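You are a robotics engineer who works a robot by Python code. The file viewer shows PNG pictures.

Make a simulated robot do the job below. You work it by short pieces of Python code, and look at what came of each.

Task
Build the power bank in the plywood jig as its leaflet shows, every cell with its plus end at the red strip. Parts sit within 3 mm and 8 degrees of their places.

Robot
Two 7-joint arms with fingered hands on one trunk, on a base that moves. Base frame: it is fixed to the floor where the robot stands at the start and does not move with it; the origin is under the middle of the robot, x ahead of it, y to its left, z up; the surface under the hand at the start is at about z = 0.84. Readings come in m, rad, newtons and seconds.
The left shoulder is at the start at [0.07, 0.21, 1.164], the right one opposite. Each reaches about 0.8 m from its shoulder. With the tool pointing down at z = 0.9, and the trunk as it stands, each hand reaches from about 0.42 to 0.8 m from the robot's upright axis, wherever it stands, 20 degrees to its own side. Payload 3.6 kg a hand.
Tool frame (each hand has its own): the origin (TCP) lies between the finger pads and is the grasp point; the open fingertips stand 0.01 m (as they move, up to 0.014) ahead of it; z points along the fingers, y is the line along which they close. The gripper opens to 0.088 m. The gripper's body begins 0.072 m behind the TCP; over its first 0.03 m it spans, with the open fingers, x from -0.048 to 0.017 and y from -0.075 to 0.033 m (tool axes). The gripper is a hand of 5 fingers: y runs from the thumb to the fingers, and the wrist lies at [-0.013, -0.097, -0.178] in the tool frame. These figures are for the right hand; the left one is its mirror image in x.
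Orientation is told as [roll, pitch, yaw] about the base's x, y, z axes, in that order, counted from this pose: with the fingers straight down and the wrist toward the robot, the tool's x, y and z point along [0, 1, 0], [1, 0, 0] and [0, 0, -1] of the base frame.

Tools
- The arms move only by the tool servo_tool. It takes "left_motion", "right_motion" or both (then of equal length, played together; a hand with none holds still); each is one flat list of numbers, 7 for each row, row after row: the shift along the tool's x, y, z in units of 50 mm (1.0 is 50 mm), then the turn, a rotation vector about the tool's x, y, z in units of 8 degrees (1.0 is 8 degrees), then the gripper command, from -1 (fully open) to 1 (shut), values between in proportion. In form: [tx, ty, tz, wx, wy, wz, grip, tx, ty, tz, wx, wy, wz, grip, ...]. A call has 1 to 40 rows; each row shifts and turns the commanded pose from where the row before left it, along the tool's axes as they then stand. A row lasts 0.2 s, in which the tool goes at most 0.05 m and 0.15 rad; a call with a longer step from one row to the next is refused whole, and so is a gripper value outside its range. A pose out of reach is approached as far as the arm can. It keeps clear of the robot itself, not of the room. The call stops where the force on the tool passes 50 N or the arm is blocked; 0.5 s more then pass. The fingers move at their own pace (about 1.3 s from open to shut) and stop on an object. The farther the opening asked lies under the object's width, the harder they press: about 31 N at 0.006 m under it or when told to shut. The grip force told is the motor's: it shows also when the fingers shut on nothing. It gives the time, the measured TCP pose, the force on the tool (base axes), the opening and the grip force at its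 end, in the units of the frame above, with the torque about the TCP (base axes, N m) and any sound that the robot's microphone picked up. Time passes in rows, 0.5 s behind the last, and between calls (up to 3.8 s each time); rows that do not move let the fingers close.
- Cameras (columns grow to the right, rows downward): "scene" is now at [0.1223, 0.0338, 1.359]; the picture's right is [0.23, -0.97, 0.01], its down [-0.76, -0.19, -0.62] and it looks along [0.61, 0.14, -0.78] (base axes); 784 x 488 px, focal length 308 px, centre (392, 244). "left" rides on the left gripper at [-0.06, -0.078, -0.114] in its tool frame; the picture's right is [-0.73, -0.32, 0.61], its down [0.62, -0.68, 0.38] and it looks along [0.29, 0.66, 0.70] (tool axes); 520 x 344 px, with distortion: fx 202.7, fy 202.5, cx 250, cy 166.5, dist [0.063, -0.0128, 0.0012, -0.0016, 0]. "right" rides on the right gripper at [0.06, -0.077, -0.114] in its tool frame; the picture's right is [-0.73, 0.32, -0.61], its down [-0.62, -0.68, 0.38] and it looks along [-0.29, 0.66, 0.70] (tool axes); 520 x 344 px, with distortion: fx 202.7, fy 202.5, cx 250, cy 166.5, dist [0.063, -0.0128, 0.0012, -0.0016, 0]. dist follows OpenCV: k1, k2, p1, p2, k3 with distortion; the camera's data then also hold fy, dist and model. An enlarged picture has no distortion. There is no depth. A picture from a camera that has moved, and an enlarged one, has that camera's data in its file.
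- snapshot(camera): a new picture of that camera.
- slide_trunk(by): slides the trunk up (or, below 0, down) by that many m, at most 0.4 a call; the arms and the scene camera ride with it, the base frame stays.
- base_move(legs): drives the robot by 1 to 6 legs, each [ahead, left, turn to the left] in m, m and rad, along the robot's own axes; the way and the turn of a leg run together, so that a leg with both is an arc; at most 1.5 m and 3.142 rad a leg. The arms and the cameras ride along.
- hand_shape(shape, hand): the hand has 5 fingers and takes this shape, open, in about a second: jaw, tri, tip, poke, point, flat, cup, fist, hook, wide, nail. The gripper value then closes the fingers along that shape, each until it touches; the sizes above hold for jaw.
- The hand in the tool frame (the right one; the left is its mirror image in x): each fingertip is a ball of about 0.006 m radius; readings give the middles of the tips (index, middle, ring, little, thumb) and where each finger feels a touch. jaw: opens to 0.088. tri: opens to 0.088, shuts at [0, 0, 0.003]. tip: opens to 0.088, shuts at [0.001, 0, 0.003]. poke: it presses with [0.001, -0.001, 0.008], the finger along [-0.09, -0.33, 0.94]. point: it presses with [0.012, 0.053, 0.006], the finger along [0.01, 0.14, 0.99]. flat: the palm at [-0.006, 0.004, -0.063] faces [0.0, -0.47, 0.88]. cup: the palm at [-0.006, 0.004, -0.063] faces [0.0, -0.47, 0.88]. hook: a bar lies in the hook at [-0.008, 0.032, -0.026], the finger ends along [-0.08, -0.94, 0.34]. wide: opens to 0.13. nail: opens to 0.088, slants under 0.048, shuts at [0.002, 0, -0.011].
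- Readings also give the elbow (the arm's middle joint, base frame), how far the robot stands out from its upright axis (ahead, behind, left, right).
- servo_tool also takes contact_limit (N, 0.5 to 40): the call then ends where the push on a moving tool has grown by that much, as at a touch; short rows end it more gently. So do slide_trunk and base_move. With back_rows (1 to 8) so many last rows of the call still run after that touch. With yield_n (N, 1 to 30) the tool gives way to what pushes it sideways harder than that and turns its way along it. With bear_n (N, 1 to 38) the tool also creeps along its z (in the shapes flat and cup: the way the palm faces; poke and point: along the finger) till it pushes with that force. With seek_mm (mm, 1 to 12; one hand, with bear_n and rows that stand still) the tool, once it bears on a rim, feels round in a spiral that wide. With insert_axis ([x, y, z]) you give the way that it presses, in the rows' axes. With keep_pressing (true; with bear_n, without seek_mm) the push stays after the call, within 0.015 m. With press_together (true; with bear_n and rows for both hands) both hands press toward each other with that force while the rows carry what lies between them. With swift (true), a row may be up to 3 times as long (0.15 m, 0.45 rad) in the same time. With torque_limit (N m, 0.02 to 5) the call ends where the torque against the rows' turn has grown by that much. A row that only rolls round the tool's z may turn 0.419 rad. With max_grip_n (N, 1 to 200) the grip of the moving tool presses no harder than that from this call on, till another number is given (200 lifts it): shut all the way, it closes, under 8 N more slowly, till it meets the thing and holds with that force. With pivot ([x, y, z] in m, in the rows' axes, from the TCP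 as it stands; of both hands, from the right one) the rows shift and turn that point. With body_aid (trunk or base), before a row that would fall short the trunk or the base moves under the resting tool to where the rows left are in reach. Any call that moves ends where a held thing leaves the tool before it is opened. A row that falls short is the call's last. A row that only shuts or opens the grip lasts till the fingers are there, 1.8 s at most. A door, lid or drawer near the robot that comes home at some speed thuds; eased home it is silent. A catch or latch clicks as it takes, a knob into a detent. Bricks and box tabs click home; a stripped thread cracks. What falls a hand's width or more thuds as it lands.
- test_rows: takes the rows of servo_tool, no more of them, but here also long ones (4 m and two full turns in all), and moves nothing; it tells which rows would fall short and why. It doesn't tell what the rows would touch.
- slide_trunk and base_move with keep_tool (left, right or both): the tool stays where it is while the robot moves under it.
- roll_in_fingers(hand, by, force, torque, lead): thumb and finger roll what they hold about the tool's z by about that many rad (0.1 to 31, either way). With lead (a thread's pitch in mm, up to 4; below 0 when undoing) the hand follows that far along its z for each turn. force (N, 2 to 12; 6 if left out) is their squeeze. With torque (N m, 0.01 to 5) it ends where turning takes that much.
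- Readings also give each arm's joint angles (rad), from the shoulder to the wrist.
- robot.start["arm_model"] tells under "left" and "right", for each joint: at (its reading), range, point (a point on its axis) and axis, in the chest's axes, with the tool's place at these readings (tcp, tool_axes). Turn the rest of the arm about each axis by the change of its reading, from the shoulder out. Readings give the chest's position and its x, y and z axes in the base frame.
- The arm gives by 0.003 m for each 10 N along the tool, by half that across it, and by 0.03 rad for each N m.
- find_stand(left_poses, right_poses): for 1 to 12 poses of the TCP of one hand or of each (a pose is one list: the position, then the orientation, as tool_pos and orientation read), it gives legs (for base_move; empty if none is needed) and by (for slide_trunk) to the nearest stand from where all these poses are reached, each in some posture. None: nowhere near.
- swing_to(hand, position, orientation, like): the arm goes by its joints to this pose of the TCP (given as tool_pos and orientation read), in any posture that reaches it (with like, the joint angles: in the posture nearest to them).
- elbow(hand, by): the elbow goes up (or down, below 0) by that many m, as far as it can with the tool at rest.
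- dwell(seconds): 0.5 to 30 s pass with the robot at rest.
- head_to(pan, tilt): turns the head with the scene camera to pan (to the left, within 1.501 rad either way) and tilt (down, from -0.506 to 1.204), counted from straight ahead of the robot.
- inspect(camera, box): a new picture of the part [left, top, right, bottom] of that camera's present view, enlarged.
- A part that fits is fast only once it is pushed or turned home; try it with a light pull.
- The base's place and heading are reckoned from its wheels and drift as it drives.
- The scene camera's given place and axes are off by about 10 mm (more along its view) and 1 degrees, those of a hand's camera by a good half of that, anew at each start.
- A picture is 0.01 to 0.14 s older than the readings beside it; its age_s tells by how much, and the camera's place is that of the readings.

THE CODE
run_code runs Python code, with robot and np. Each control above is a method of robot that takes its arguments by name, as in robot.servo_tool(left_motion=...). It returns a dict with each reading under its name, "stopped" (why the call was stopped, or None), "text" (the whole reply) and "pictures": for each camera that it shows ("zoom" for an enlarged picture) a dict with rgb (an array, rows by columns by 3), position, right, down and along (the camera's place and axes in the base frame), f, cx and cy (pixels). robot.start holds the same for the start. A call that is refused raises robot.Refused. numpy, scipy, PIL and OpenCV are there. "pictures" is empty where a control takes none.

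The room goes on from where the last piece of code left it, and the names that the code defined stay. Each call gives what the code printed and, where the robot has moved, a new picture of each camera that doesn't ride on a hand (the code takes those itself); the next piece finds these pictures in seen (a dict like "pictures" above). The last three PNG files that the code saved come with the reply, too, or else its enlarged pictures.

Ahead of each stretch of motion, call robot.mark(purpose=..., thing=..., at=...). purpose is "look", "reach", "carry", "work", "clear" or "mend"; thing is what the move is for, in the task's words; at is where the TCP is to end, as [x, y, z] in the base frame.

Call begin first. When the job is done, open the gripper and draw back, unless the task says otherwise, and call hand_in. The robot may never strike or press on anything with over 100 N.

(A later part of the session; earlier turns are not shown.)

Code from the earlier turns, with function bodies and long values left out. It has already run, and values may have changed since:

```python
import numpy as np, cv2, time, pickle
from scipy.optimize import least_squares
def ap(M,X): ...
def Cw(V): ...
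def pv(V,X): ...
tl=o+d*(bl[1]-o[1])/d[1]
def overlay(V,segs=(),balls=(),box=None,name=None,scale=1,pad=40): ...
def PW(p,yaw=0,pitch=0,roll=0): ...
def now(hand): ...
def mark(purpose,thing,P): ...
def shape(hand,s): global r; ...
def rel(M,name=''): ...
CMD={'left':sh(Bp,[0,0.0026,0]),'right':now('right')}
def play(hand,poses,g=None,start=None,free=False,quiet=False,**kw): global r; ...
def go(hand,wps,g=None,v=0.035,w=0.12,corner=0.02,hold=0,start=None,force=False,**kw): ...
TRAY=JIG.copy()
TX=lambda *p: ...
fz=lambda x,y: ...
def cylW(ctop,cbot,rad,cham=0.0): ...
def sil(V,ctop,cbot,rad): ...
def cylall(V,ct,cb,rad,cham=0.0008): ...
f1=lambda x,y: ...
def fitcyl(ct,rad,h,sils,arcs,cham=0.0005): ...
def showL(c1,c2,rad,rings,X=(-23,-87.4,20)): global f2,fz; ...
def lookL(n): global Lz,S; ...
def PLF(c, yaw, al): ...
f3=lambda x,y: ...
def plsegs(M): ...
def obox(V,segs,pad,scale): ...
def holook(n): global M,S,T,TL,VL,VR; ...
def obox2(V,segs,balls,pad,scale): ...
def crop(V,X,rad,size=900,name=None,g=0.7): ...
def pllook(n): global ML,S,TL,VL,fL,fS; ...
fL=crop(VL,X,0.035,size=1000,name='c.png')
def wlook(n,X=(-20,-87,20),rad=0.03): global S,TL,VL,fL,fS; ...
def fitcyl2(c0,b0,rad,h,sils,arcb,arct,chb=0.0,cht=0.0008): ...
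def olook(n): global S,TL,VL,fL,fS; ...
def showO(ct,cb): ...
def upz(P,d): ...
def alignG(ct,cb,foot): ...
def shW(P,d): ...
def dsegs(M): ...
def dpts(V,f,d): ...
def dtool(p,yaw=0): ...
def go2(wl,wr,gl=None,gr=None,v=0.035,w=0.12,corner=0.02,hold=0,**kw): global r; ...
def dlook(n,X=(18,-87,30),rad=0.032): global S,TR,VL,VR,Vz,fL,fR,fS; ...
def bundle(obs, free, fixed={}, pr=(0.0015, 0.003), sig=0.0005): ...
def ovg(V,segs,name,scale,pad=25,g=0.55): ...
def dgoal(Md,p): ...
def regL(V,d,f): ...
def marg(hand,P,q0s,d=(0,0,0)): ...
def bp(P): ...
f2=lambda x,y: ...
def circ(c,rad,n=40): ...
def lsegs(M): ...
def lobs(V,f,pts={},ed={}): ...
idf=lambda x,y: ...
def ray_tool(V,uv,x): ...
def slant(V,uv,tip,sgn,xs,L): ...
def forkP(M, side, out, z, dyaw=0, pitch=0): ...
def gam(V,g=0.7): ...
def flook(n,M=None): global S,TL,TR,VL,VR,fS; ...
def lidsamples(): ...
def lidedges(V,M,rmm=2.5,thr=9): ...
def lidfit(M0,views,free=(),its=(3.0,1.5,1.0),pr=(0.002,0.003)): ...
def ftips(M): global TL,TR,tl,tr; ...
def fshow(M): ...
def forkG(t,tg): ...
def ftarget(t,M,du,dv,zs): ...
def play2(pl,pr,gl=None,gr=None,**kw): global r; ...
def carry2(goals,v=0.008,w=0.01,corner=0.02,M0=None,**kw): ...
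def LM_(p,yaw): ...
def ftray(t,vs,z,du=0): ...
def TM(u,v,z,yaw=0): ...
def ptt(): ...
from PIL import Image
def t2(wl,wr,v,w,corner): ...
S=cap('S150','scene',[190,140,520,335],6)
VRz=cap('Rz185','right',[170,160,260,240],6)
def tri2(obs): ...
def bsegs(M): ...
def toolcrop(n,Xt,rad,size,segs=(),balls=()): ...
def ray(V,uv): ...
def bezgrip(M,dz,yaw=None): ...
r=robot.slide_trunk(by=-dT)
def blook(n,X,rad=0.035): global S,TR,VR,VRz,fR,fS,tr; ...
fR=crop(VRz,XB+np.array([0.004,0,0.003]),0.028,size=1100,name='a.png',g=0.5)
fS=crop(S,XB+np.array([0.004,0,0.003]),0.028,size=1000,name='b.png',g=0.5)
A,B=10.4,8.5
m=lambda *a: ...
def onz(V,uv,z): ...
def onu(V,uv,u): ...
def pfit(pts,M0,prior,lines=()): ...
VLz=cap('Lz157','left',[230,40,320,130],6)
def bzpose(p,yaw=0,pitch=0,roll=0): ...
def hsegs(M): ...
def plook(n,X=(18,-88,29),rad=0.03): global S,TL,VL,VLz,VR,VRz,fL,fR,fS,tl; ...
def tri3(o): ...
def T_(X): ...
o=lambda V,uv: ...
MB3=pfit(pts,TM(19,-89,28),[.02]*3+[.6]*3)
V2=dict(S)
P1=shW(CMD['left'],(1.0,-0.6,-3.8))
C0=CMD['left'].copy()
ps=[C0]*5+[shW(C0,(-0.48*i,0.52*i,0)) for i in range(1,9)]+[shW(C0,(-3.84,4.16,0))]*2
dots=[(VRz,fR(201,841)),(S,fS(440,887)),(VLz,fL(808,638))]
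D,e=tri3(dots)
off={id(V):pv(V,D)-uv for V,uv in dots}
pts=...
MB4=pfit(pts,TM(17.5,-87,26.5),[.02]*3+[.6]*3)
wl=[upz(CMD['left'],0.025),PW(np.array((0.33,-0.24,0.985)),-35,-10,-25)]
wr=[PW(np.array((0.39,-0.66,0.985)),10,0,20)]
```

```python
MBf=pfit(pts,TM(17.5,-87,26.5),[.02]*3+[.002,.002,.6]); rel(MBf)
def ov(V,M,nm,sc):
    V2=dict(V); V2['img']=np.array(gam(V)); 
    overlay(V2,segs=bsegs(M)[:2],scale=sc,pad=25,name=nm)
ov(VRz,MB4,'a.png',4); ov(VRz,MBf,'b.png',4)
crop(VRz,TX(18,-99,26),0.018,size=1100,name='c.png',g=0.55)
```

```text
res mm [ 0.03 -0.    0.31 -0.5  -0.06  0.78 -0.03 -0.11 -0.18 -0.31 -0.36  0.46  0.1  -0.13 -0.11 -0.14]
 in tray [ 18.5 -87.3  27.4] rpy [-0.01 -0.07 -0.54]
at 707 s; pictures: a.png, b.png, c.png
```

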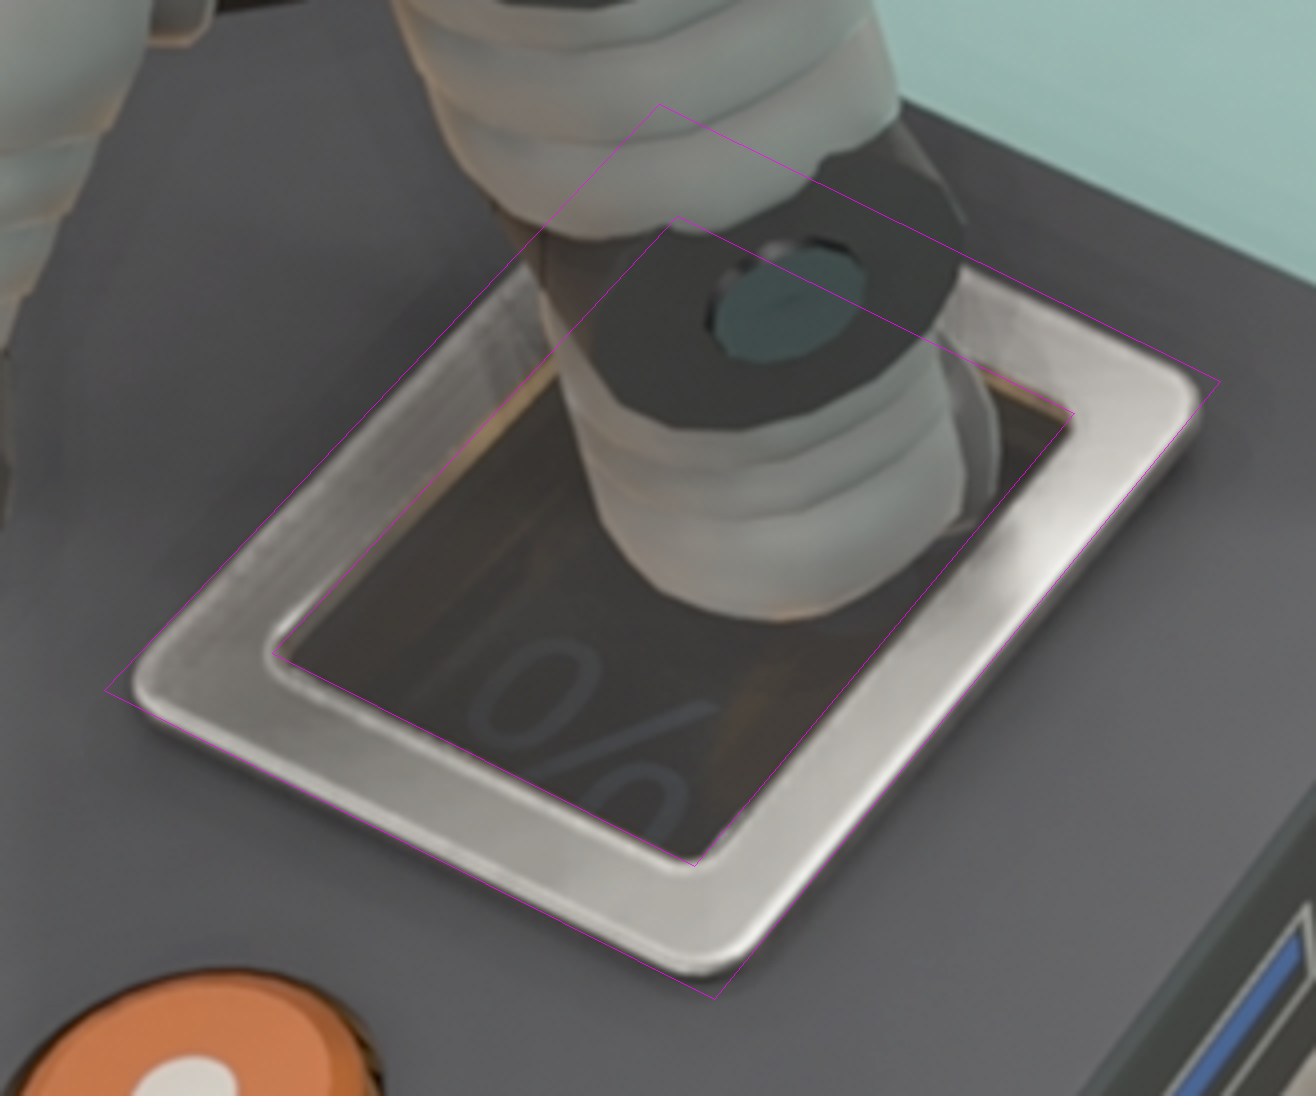

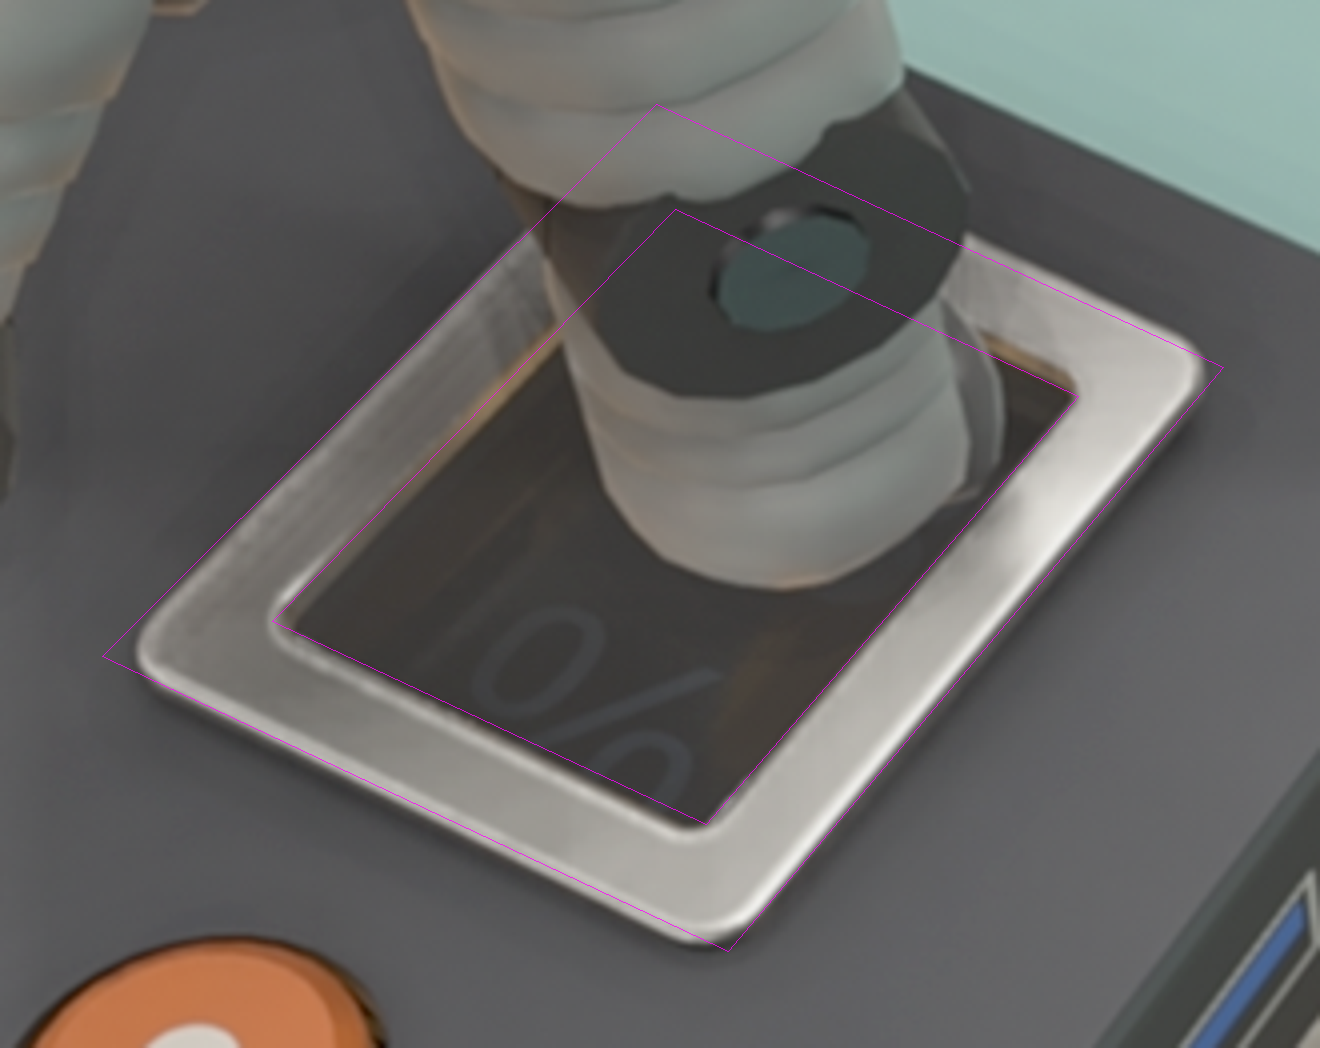

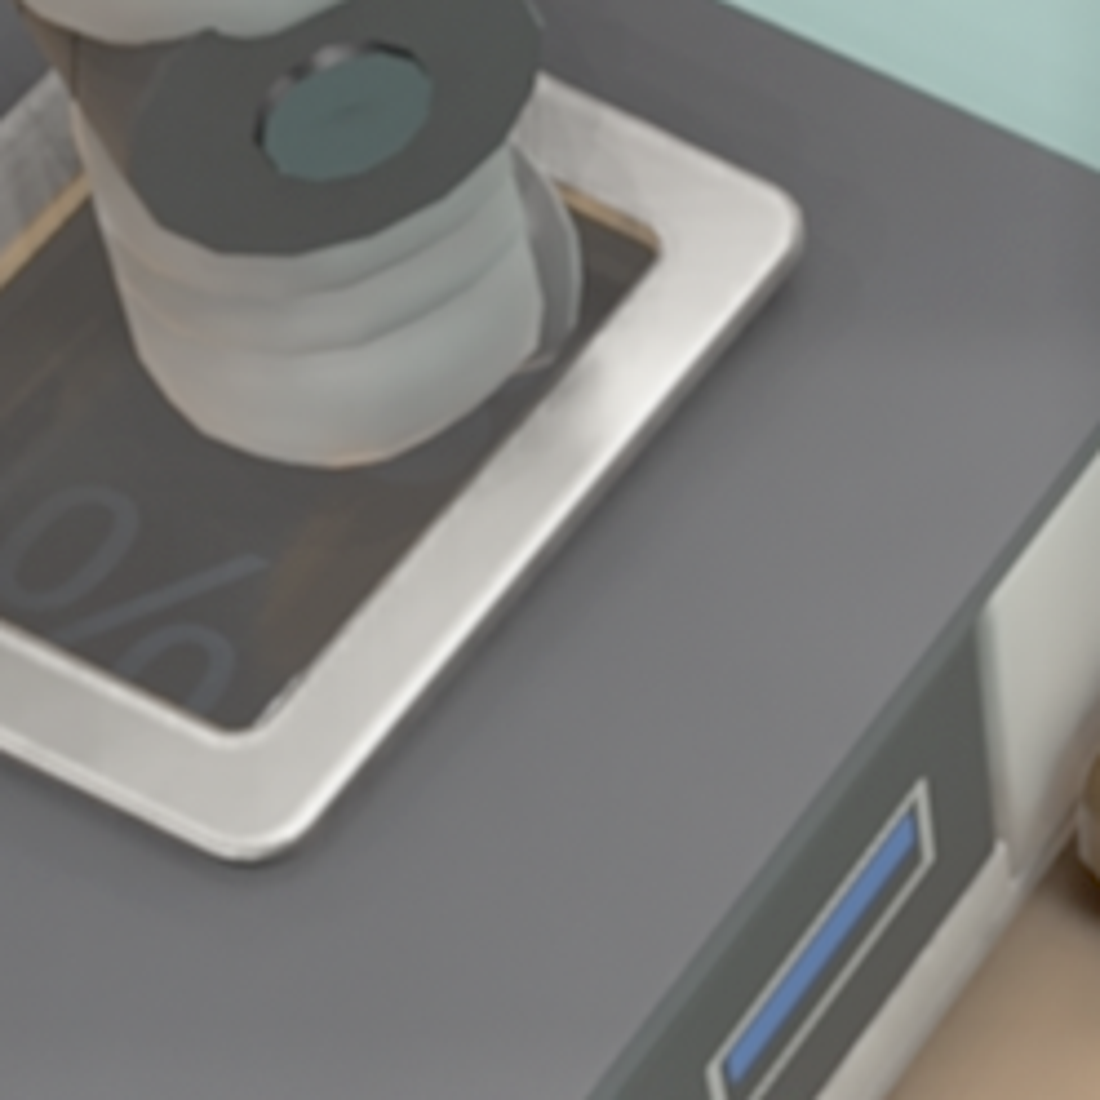

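```python
C0=CMD['left'].copy()
ps=[C0]*2+[shW(C0,(-0.5*i,0,0)) for i in range(1,6)]+[shW(C0,(-2.5,0,0))]*2
play('left',ps,bear_n=7); CMD['left']=now('left')
print([l for l in r['text'].split('\n') if 'mean' in l or 'heard' in l])
plook(162)
```

```text
left at [ 365.7 -438.2  884.2] rpy [-14.  -23.2 -34.9] w 0.2 f 0.1 F [2.2 1.2 6.5] err [ 0.8 -0.  -1.4] mm [-0.25 -0.17  0.13] deg | stopped: None
    left_touch: [[0.002, 0.0022, 0.008], -, -, -, -]
    left joints allow a turn about the tool's z of: [0.524, -0.349]
['left_mean force: [1.4, 1.89, 6.98]', 'right_mean force: [0.22, -0.15, 0.11]']
reg R199 80 mrad med 0.30 max 6.67 dx [ 1.9  1.  -0.   1.2  0.2 -1.3]
R199
reg L200 25 mrad med 0.14 max 0.49 dx [-0.5 -0.1  1.5 -2.3  1.4 -1. ]
L200
reg S162 39 mrad med 0.16 max 0.99 dx [ 0.2  0.1  0.1 -0.4  0.7 -0.3]
index in tray [19.8, -90.3, 30.6]
at 709 s; pictures: scene, a.png, b.png, c.png
```

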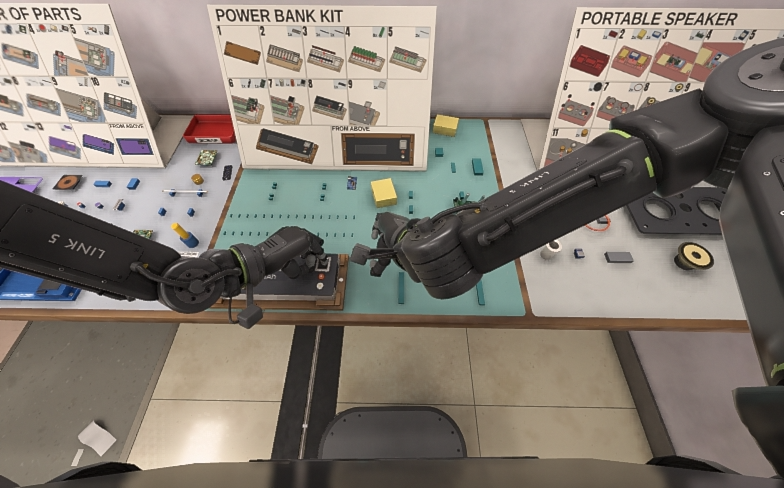

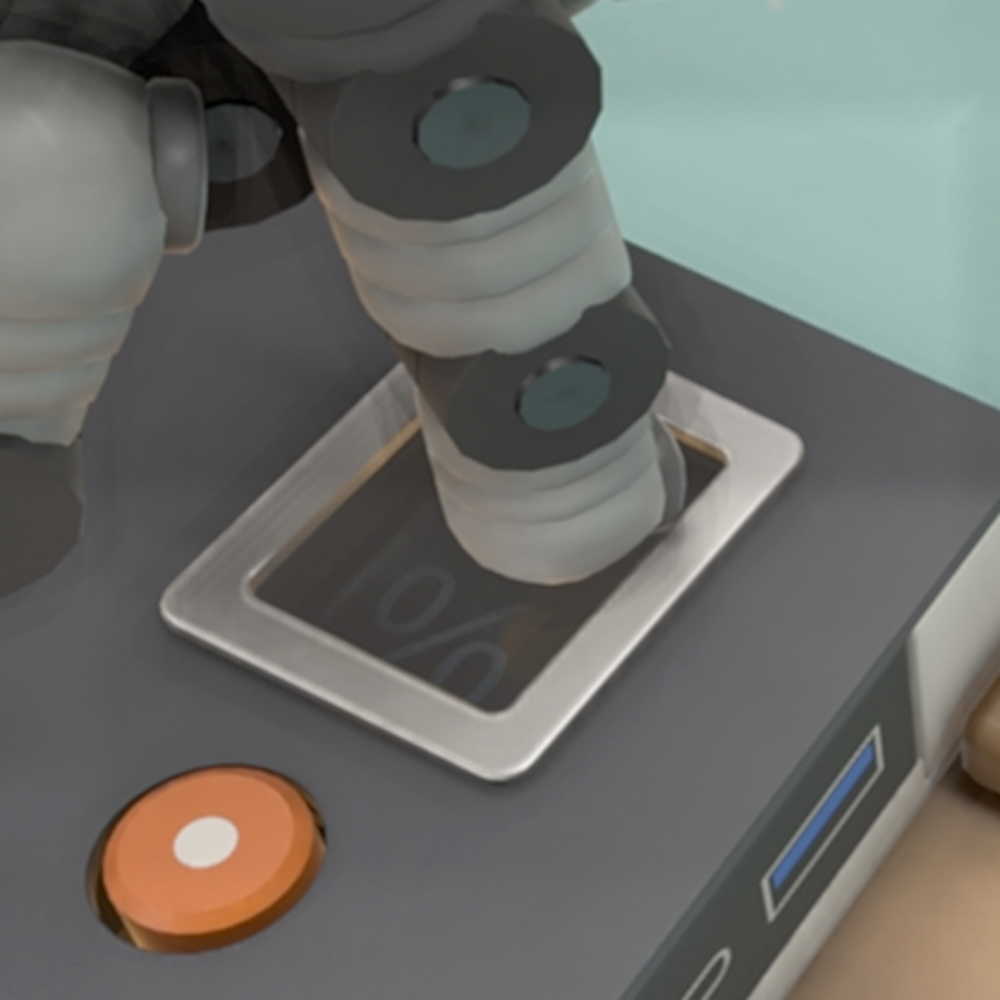

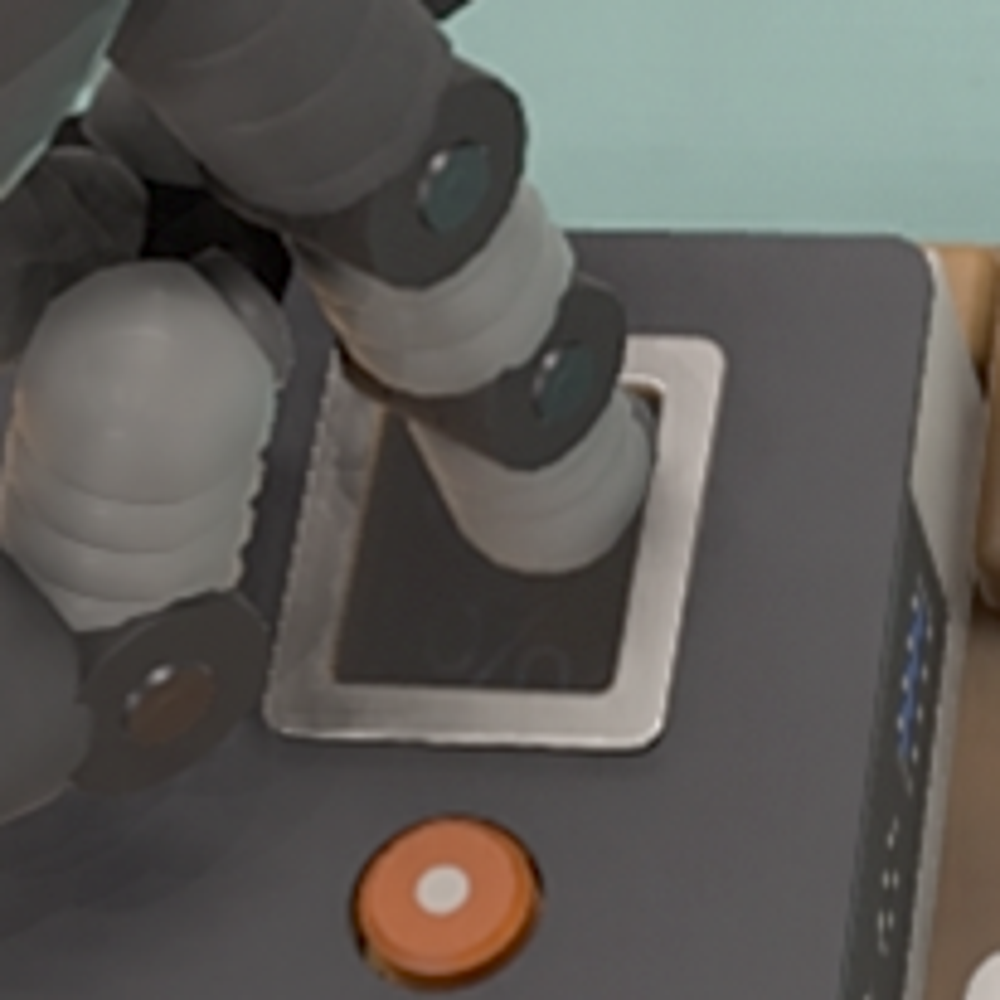

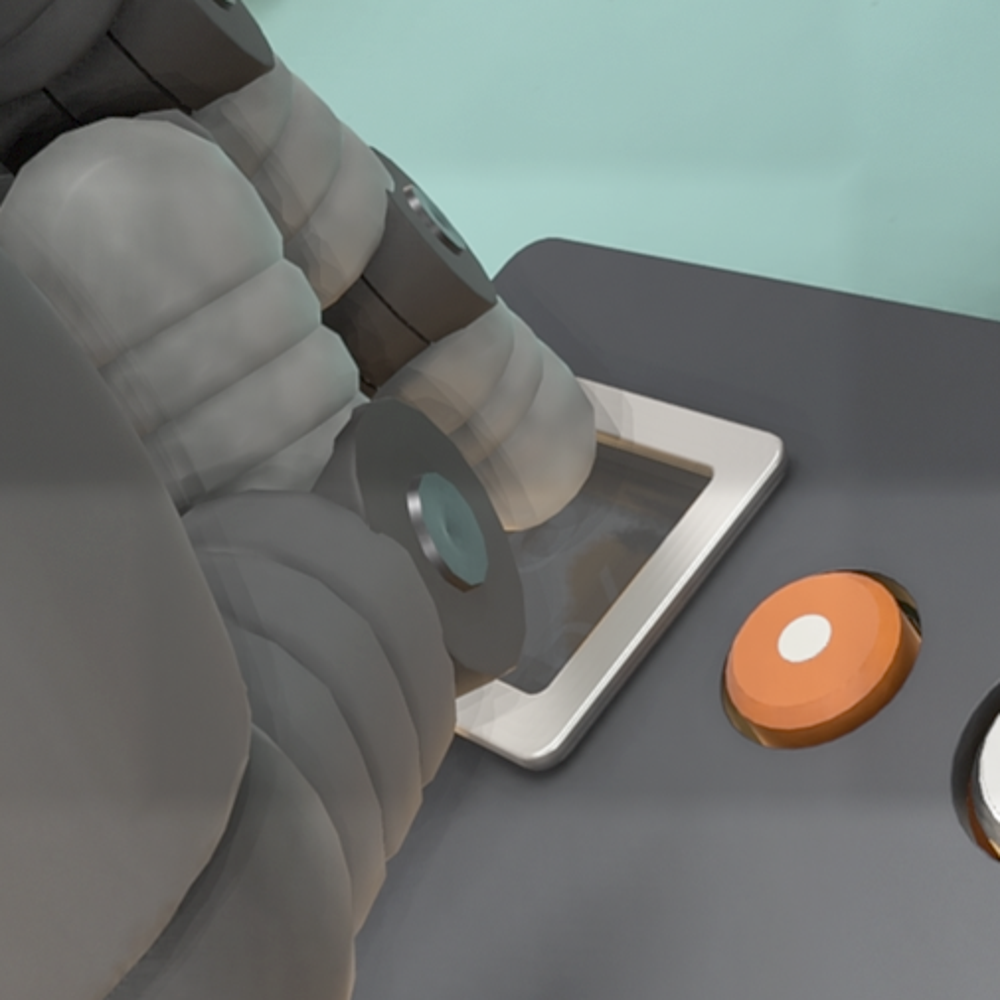

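```python
mark('clear','bezel',PW(np.array((0.33,-0.24,0.985)),-35,-10,-25))
go('left',[shW(CMD['left'],(0.5,0,8)),shW(CMD['left'],(0,14,26))],v=0.006,corner=0.004)
print([l for l in r['text'].split('\n') if 'heard' in l])
plook(163)
```

```text
left at [ 364.7 -424.5  907.5] rpy [-13.9 -23.1 -35. ] w 0.2 f 0.0 F [-0.9  0.3  0.4] err [-0.9 -0.3 -2.7] mm [ 0.14  0.11 -0.09] deg | stopped: None
    left joints allow a turn about the tool's z of: [0.349, -0.873]
[]
reg R201 75 mrad med 0.29 max 2.05 dx [ 1.7  1.1  0.1  1.4  0.6 -1.3]
R201
reg L202 34 mrad med 0.15 max 0.74 dx [-0.1 -0.3  1.6 -1.4  2.3  1.4]
L202
reg S163 39 mrad med 0.16 max 1.15 dx [ 0.1  0.1  0.1 -0.5  0.8 -0.4]
index in tray [14.2, -74.7, 54.7]
at 711 s; pictures: scene, a.png, b.png, c.png
```

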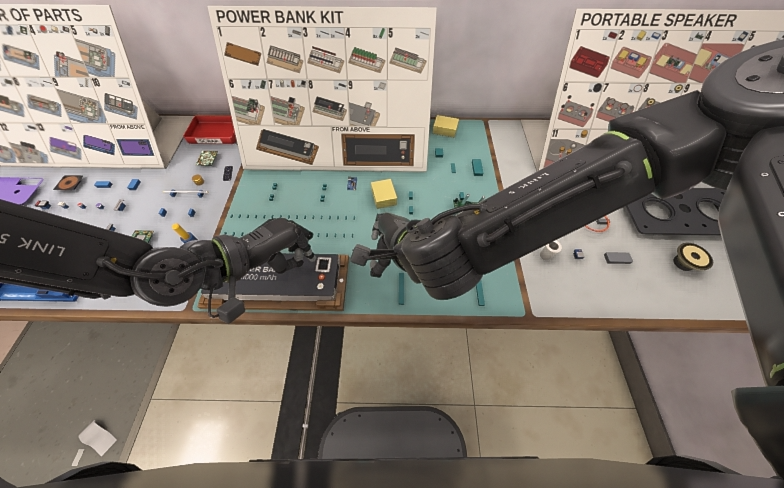

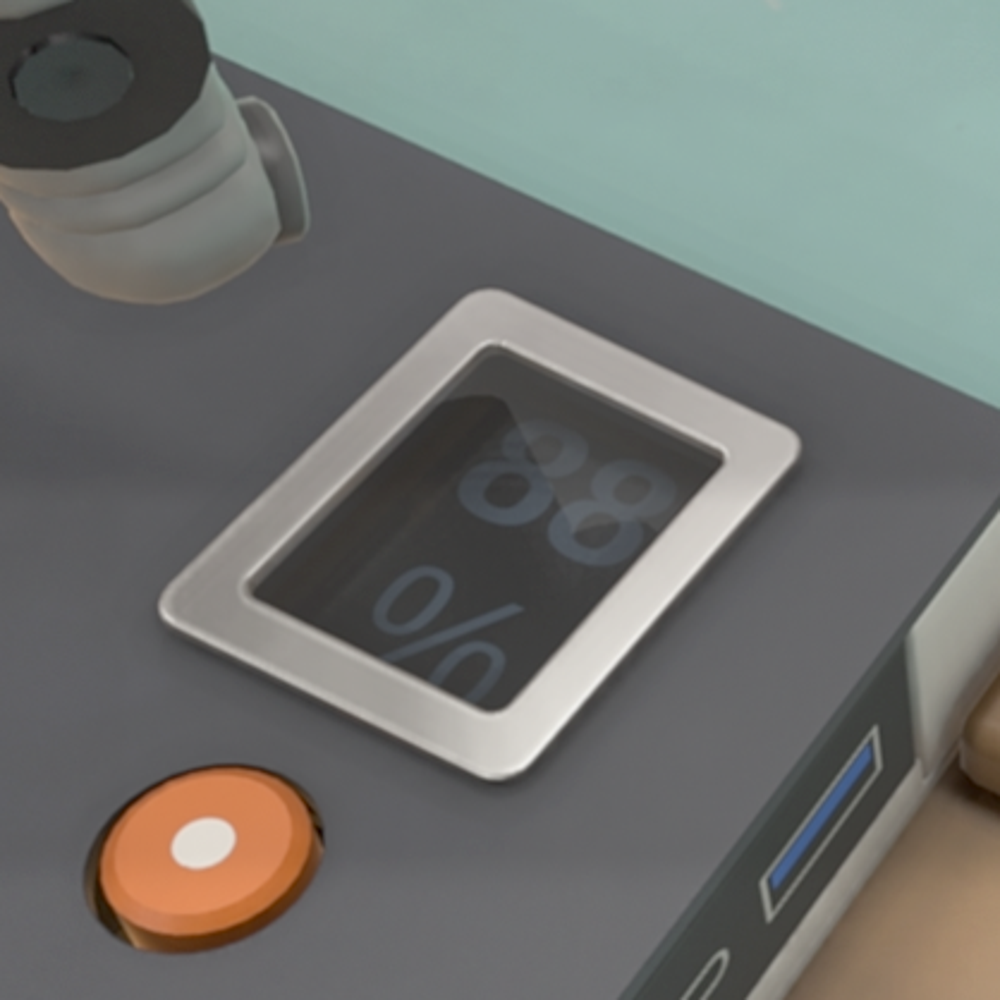

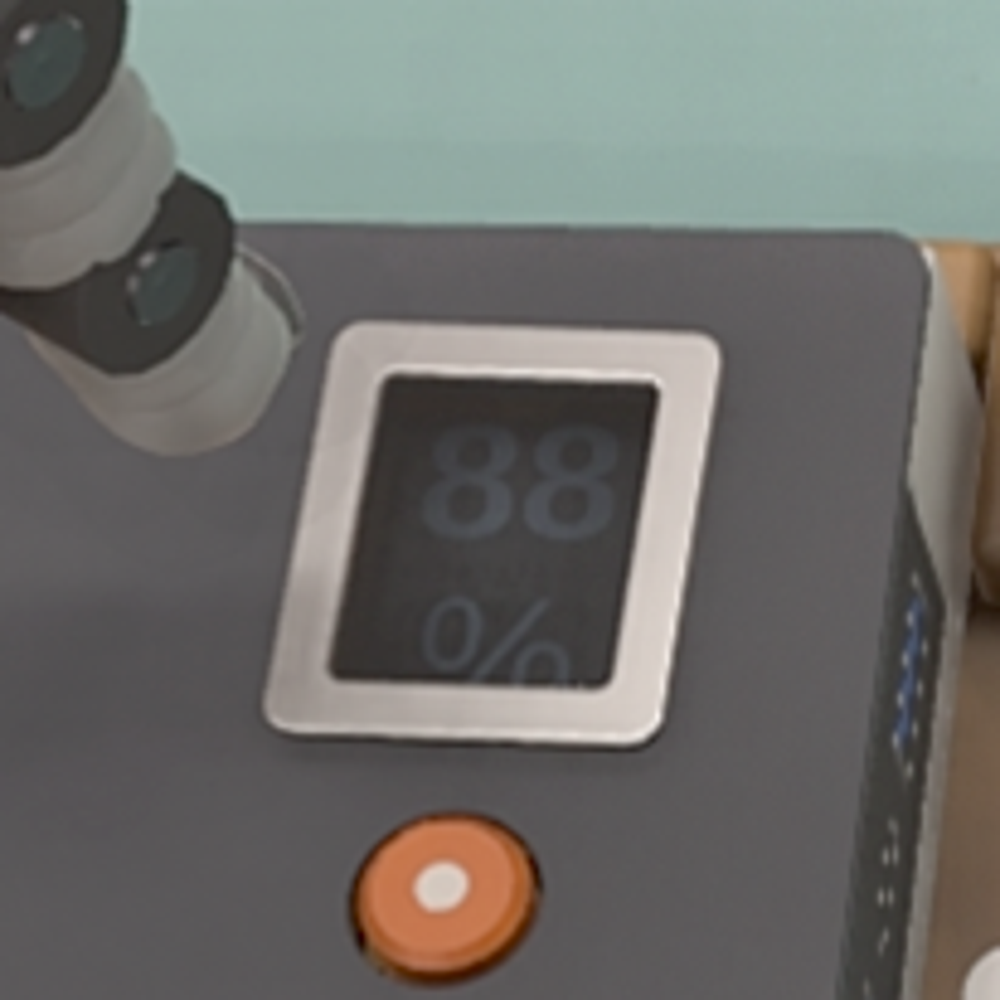

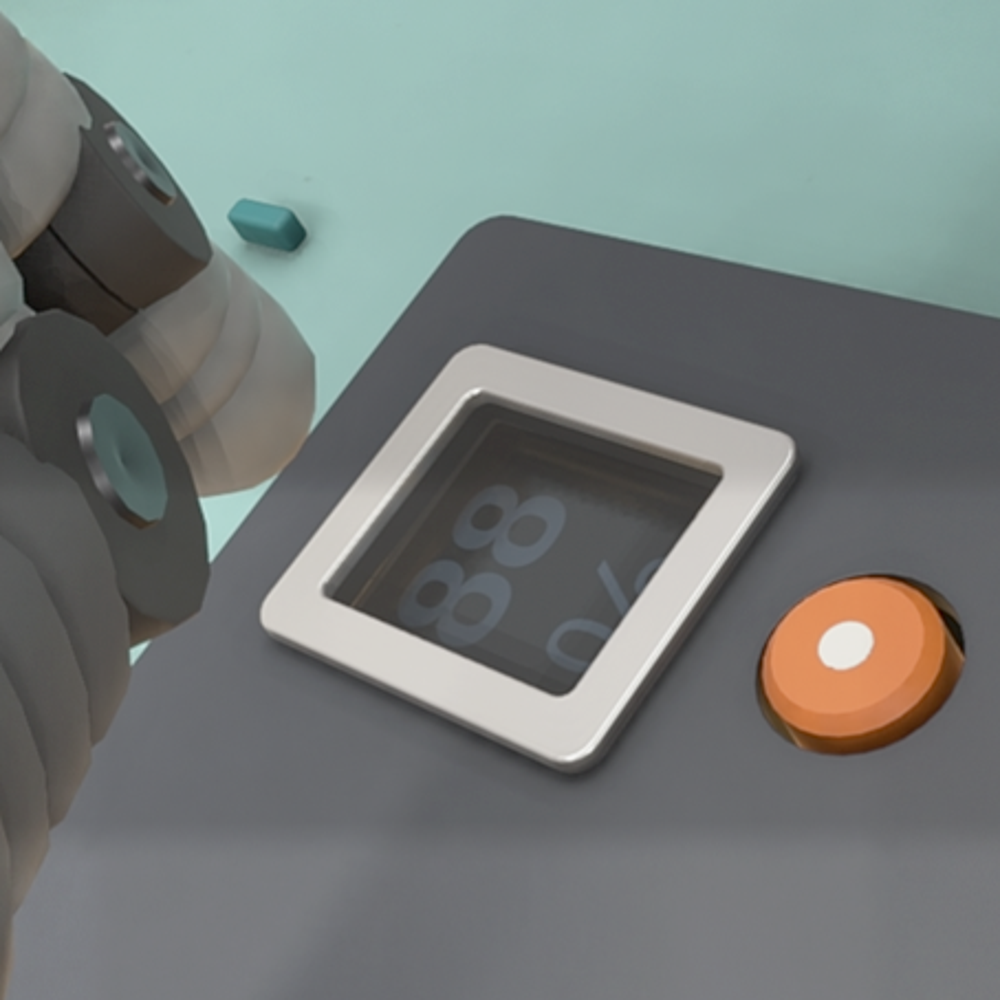

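```python
dots=[(VRz,fR(203,843)),(S,fS(440,887)),(VLz,fL(845,646))]
D,e=tri3(dots); print('dot',T_(D),e)
off={id(V):pv(V,D)-uv for V,uv in dots}
C4=[m(A,B,0),m(A,-B,0),m(-A,-B,0),m(-A,B,0)]
pts=[(VRz,X,o(VRz,fR(*p))) for X,p in zip(C4,((496,338),(731,452),(497,718),(239,591)))]+[(S,X,o(S,fS(*p))) for X,p in zip(C4,((381,369),(663,377),(611,690),(326,681)))]+[(VLz,X,o(VLz,fL(*p))) for X,p in zip(C4,((316,592),(471,386),(728,469),(566,702)))]
MB5=pfit(pts,TM(17.5,-87,26.5),[.02]*3+[.6]*3); rel(MB5)
print(robot.start.keys() if 0 else '')
```

```text
dot [ -6.1 -87.3  26.8] 0.29
res mm [-0.23 -0.01  0.06  0.03  0.17 -0.12  0.22 -0.01  0.07  0.13 -0.19  0.2  -0.14 -0.03 -0.03 -0.07  0.01 -0.11  0.09 -0.13 -0.01  0.06 -0.03  0.06]
 in tray [ 17.7 -87.3  26.9] rpy [-0.62 -1.31 -1.5 ]
at 711 s; pictures: none, as the robot has not moved
```

```python
wl=[PW(np.array((0.335,-0.33,0.965)),-38,-10,-25),PW(np.array((0.30,-0.16,1.01)),-30,-10,-28)]
wr=[PW(np.array((0.39,-0.66,1.0)),10,0,20)]
n,a,b=t2(wl,wr,0.035,0.08,0.03); print(n,a,b)
if a and b:
    mark('clear','power bank',wl[-1])
    go2(wl,wr,gl=-1.,gr=-1.,v=0.035,w=0.08,corner=0.03,max_grip_n=200)
    shape('left','jaw')
    print([l for l in r['text'].split('\n') if 'heard' in l or 'width' in l])
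    a=robot.inspect(camera='scene',box=[180,230,380,330]); Image.fromarray(a['pictures']['zoom']['rgb']).resize((1400,872),Image.BICUBIC).save('a.png')
    a=robot.inspect(camera='scene',box=[200,120,440,180]); Image.fromarray(a['pictures']['zoom']['rgb']).resize((1400,872),Image.BICUBIC).save('b.png')
```

```text
10 True True
left at [ 300.5 -161.7 1006.2] rpy [-20.9 -21.3 -23.7] w 0.2 f 0.0 F [-0.4 -0.3  0.5] err [ 0.5 -1.7 -3.8] mm [ 0.    0.29 -0.24] deg | stopped: None
    left joints allow a turn about the tool's z of: [1.047, -1.396]
    right joints allow a turn about the tool's z of: [2.443, -0.524]
right at [ 392.4 -660.   999.9] rpy [20.1 -3.3  9.9] w 77.7 f 0.0 F [-0.6  0.1 -1. ] err [ 2.4  0.  -0.1] mm [0.36 0.16 0.5 ] deg | stopped: None
    left joints allow a turn about the tool's z of: [1.047, -1.396]
    right joints allow a turn about the tool's z of: [2.443, -0.524]
jaw 0.0774 [[-0.0054, 0.049, 0.0037], [0.0086, 0.0431, 0.0041], [0.0225, 0.0418, 0.0026], [0.0354, 0.0411, -0.0123], [-0.0005, -0.0467, 0.0024]]
['left_width: 0.0774', 'right_width: 0.0777']
at 716 s; pictures: scene, a.png, b.png
```

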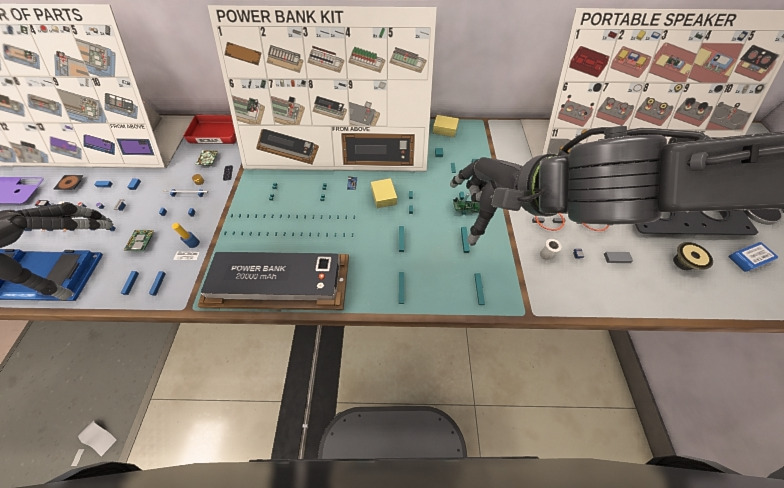

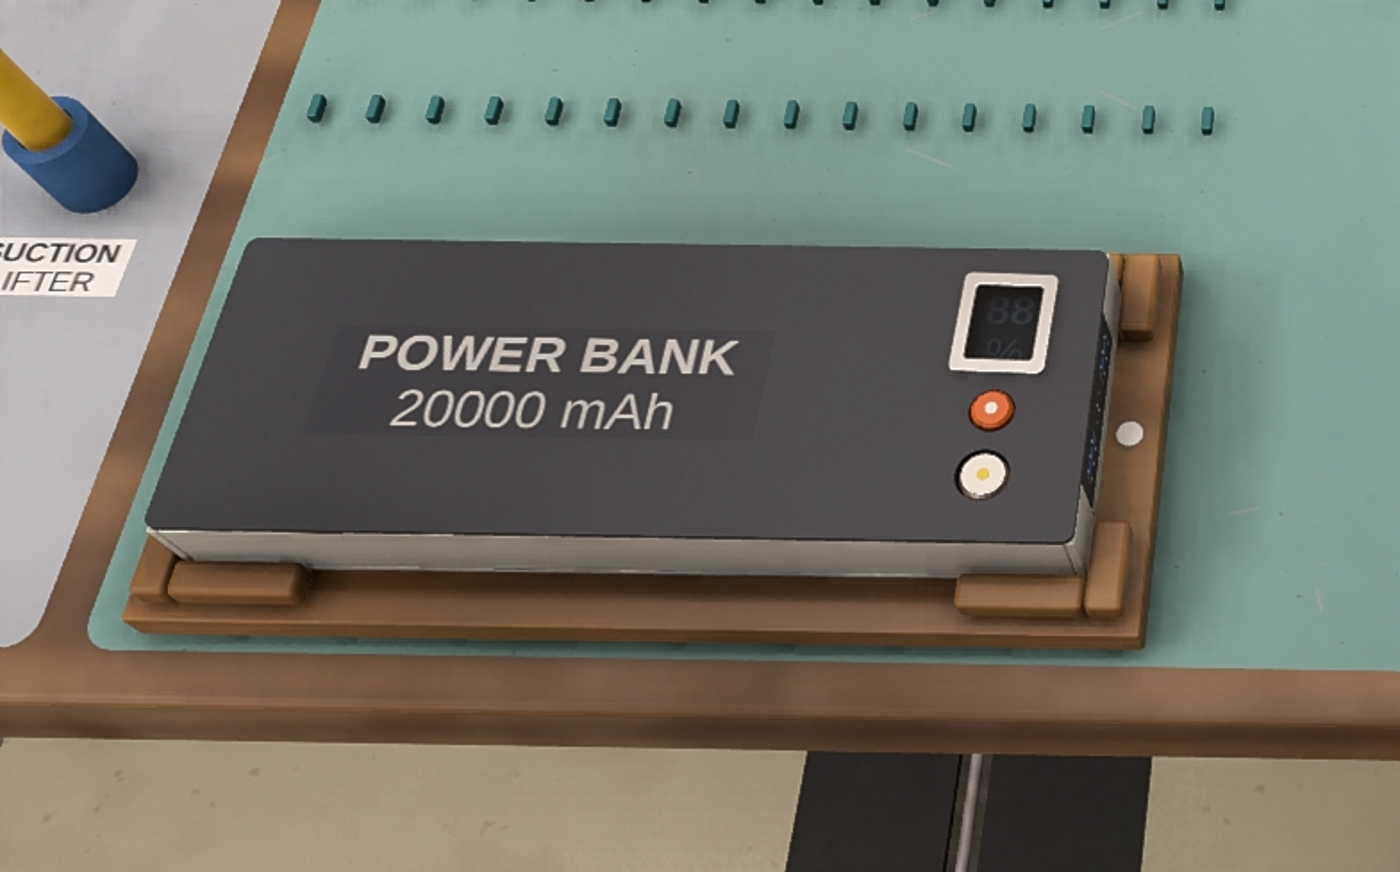

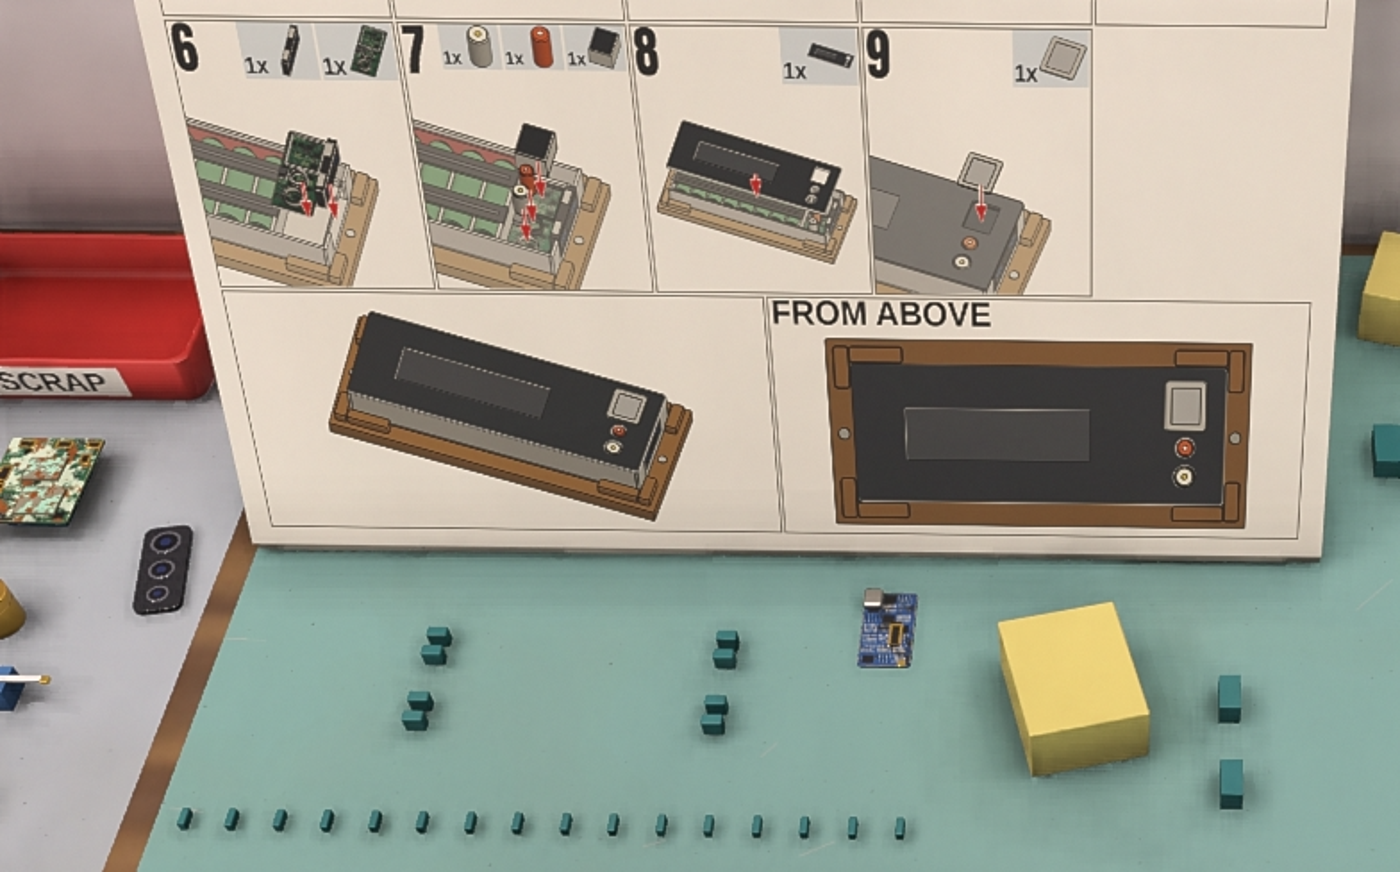

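Request:
hand_in()

```text
Handed in.
```

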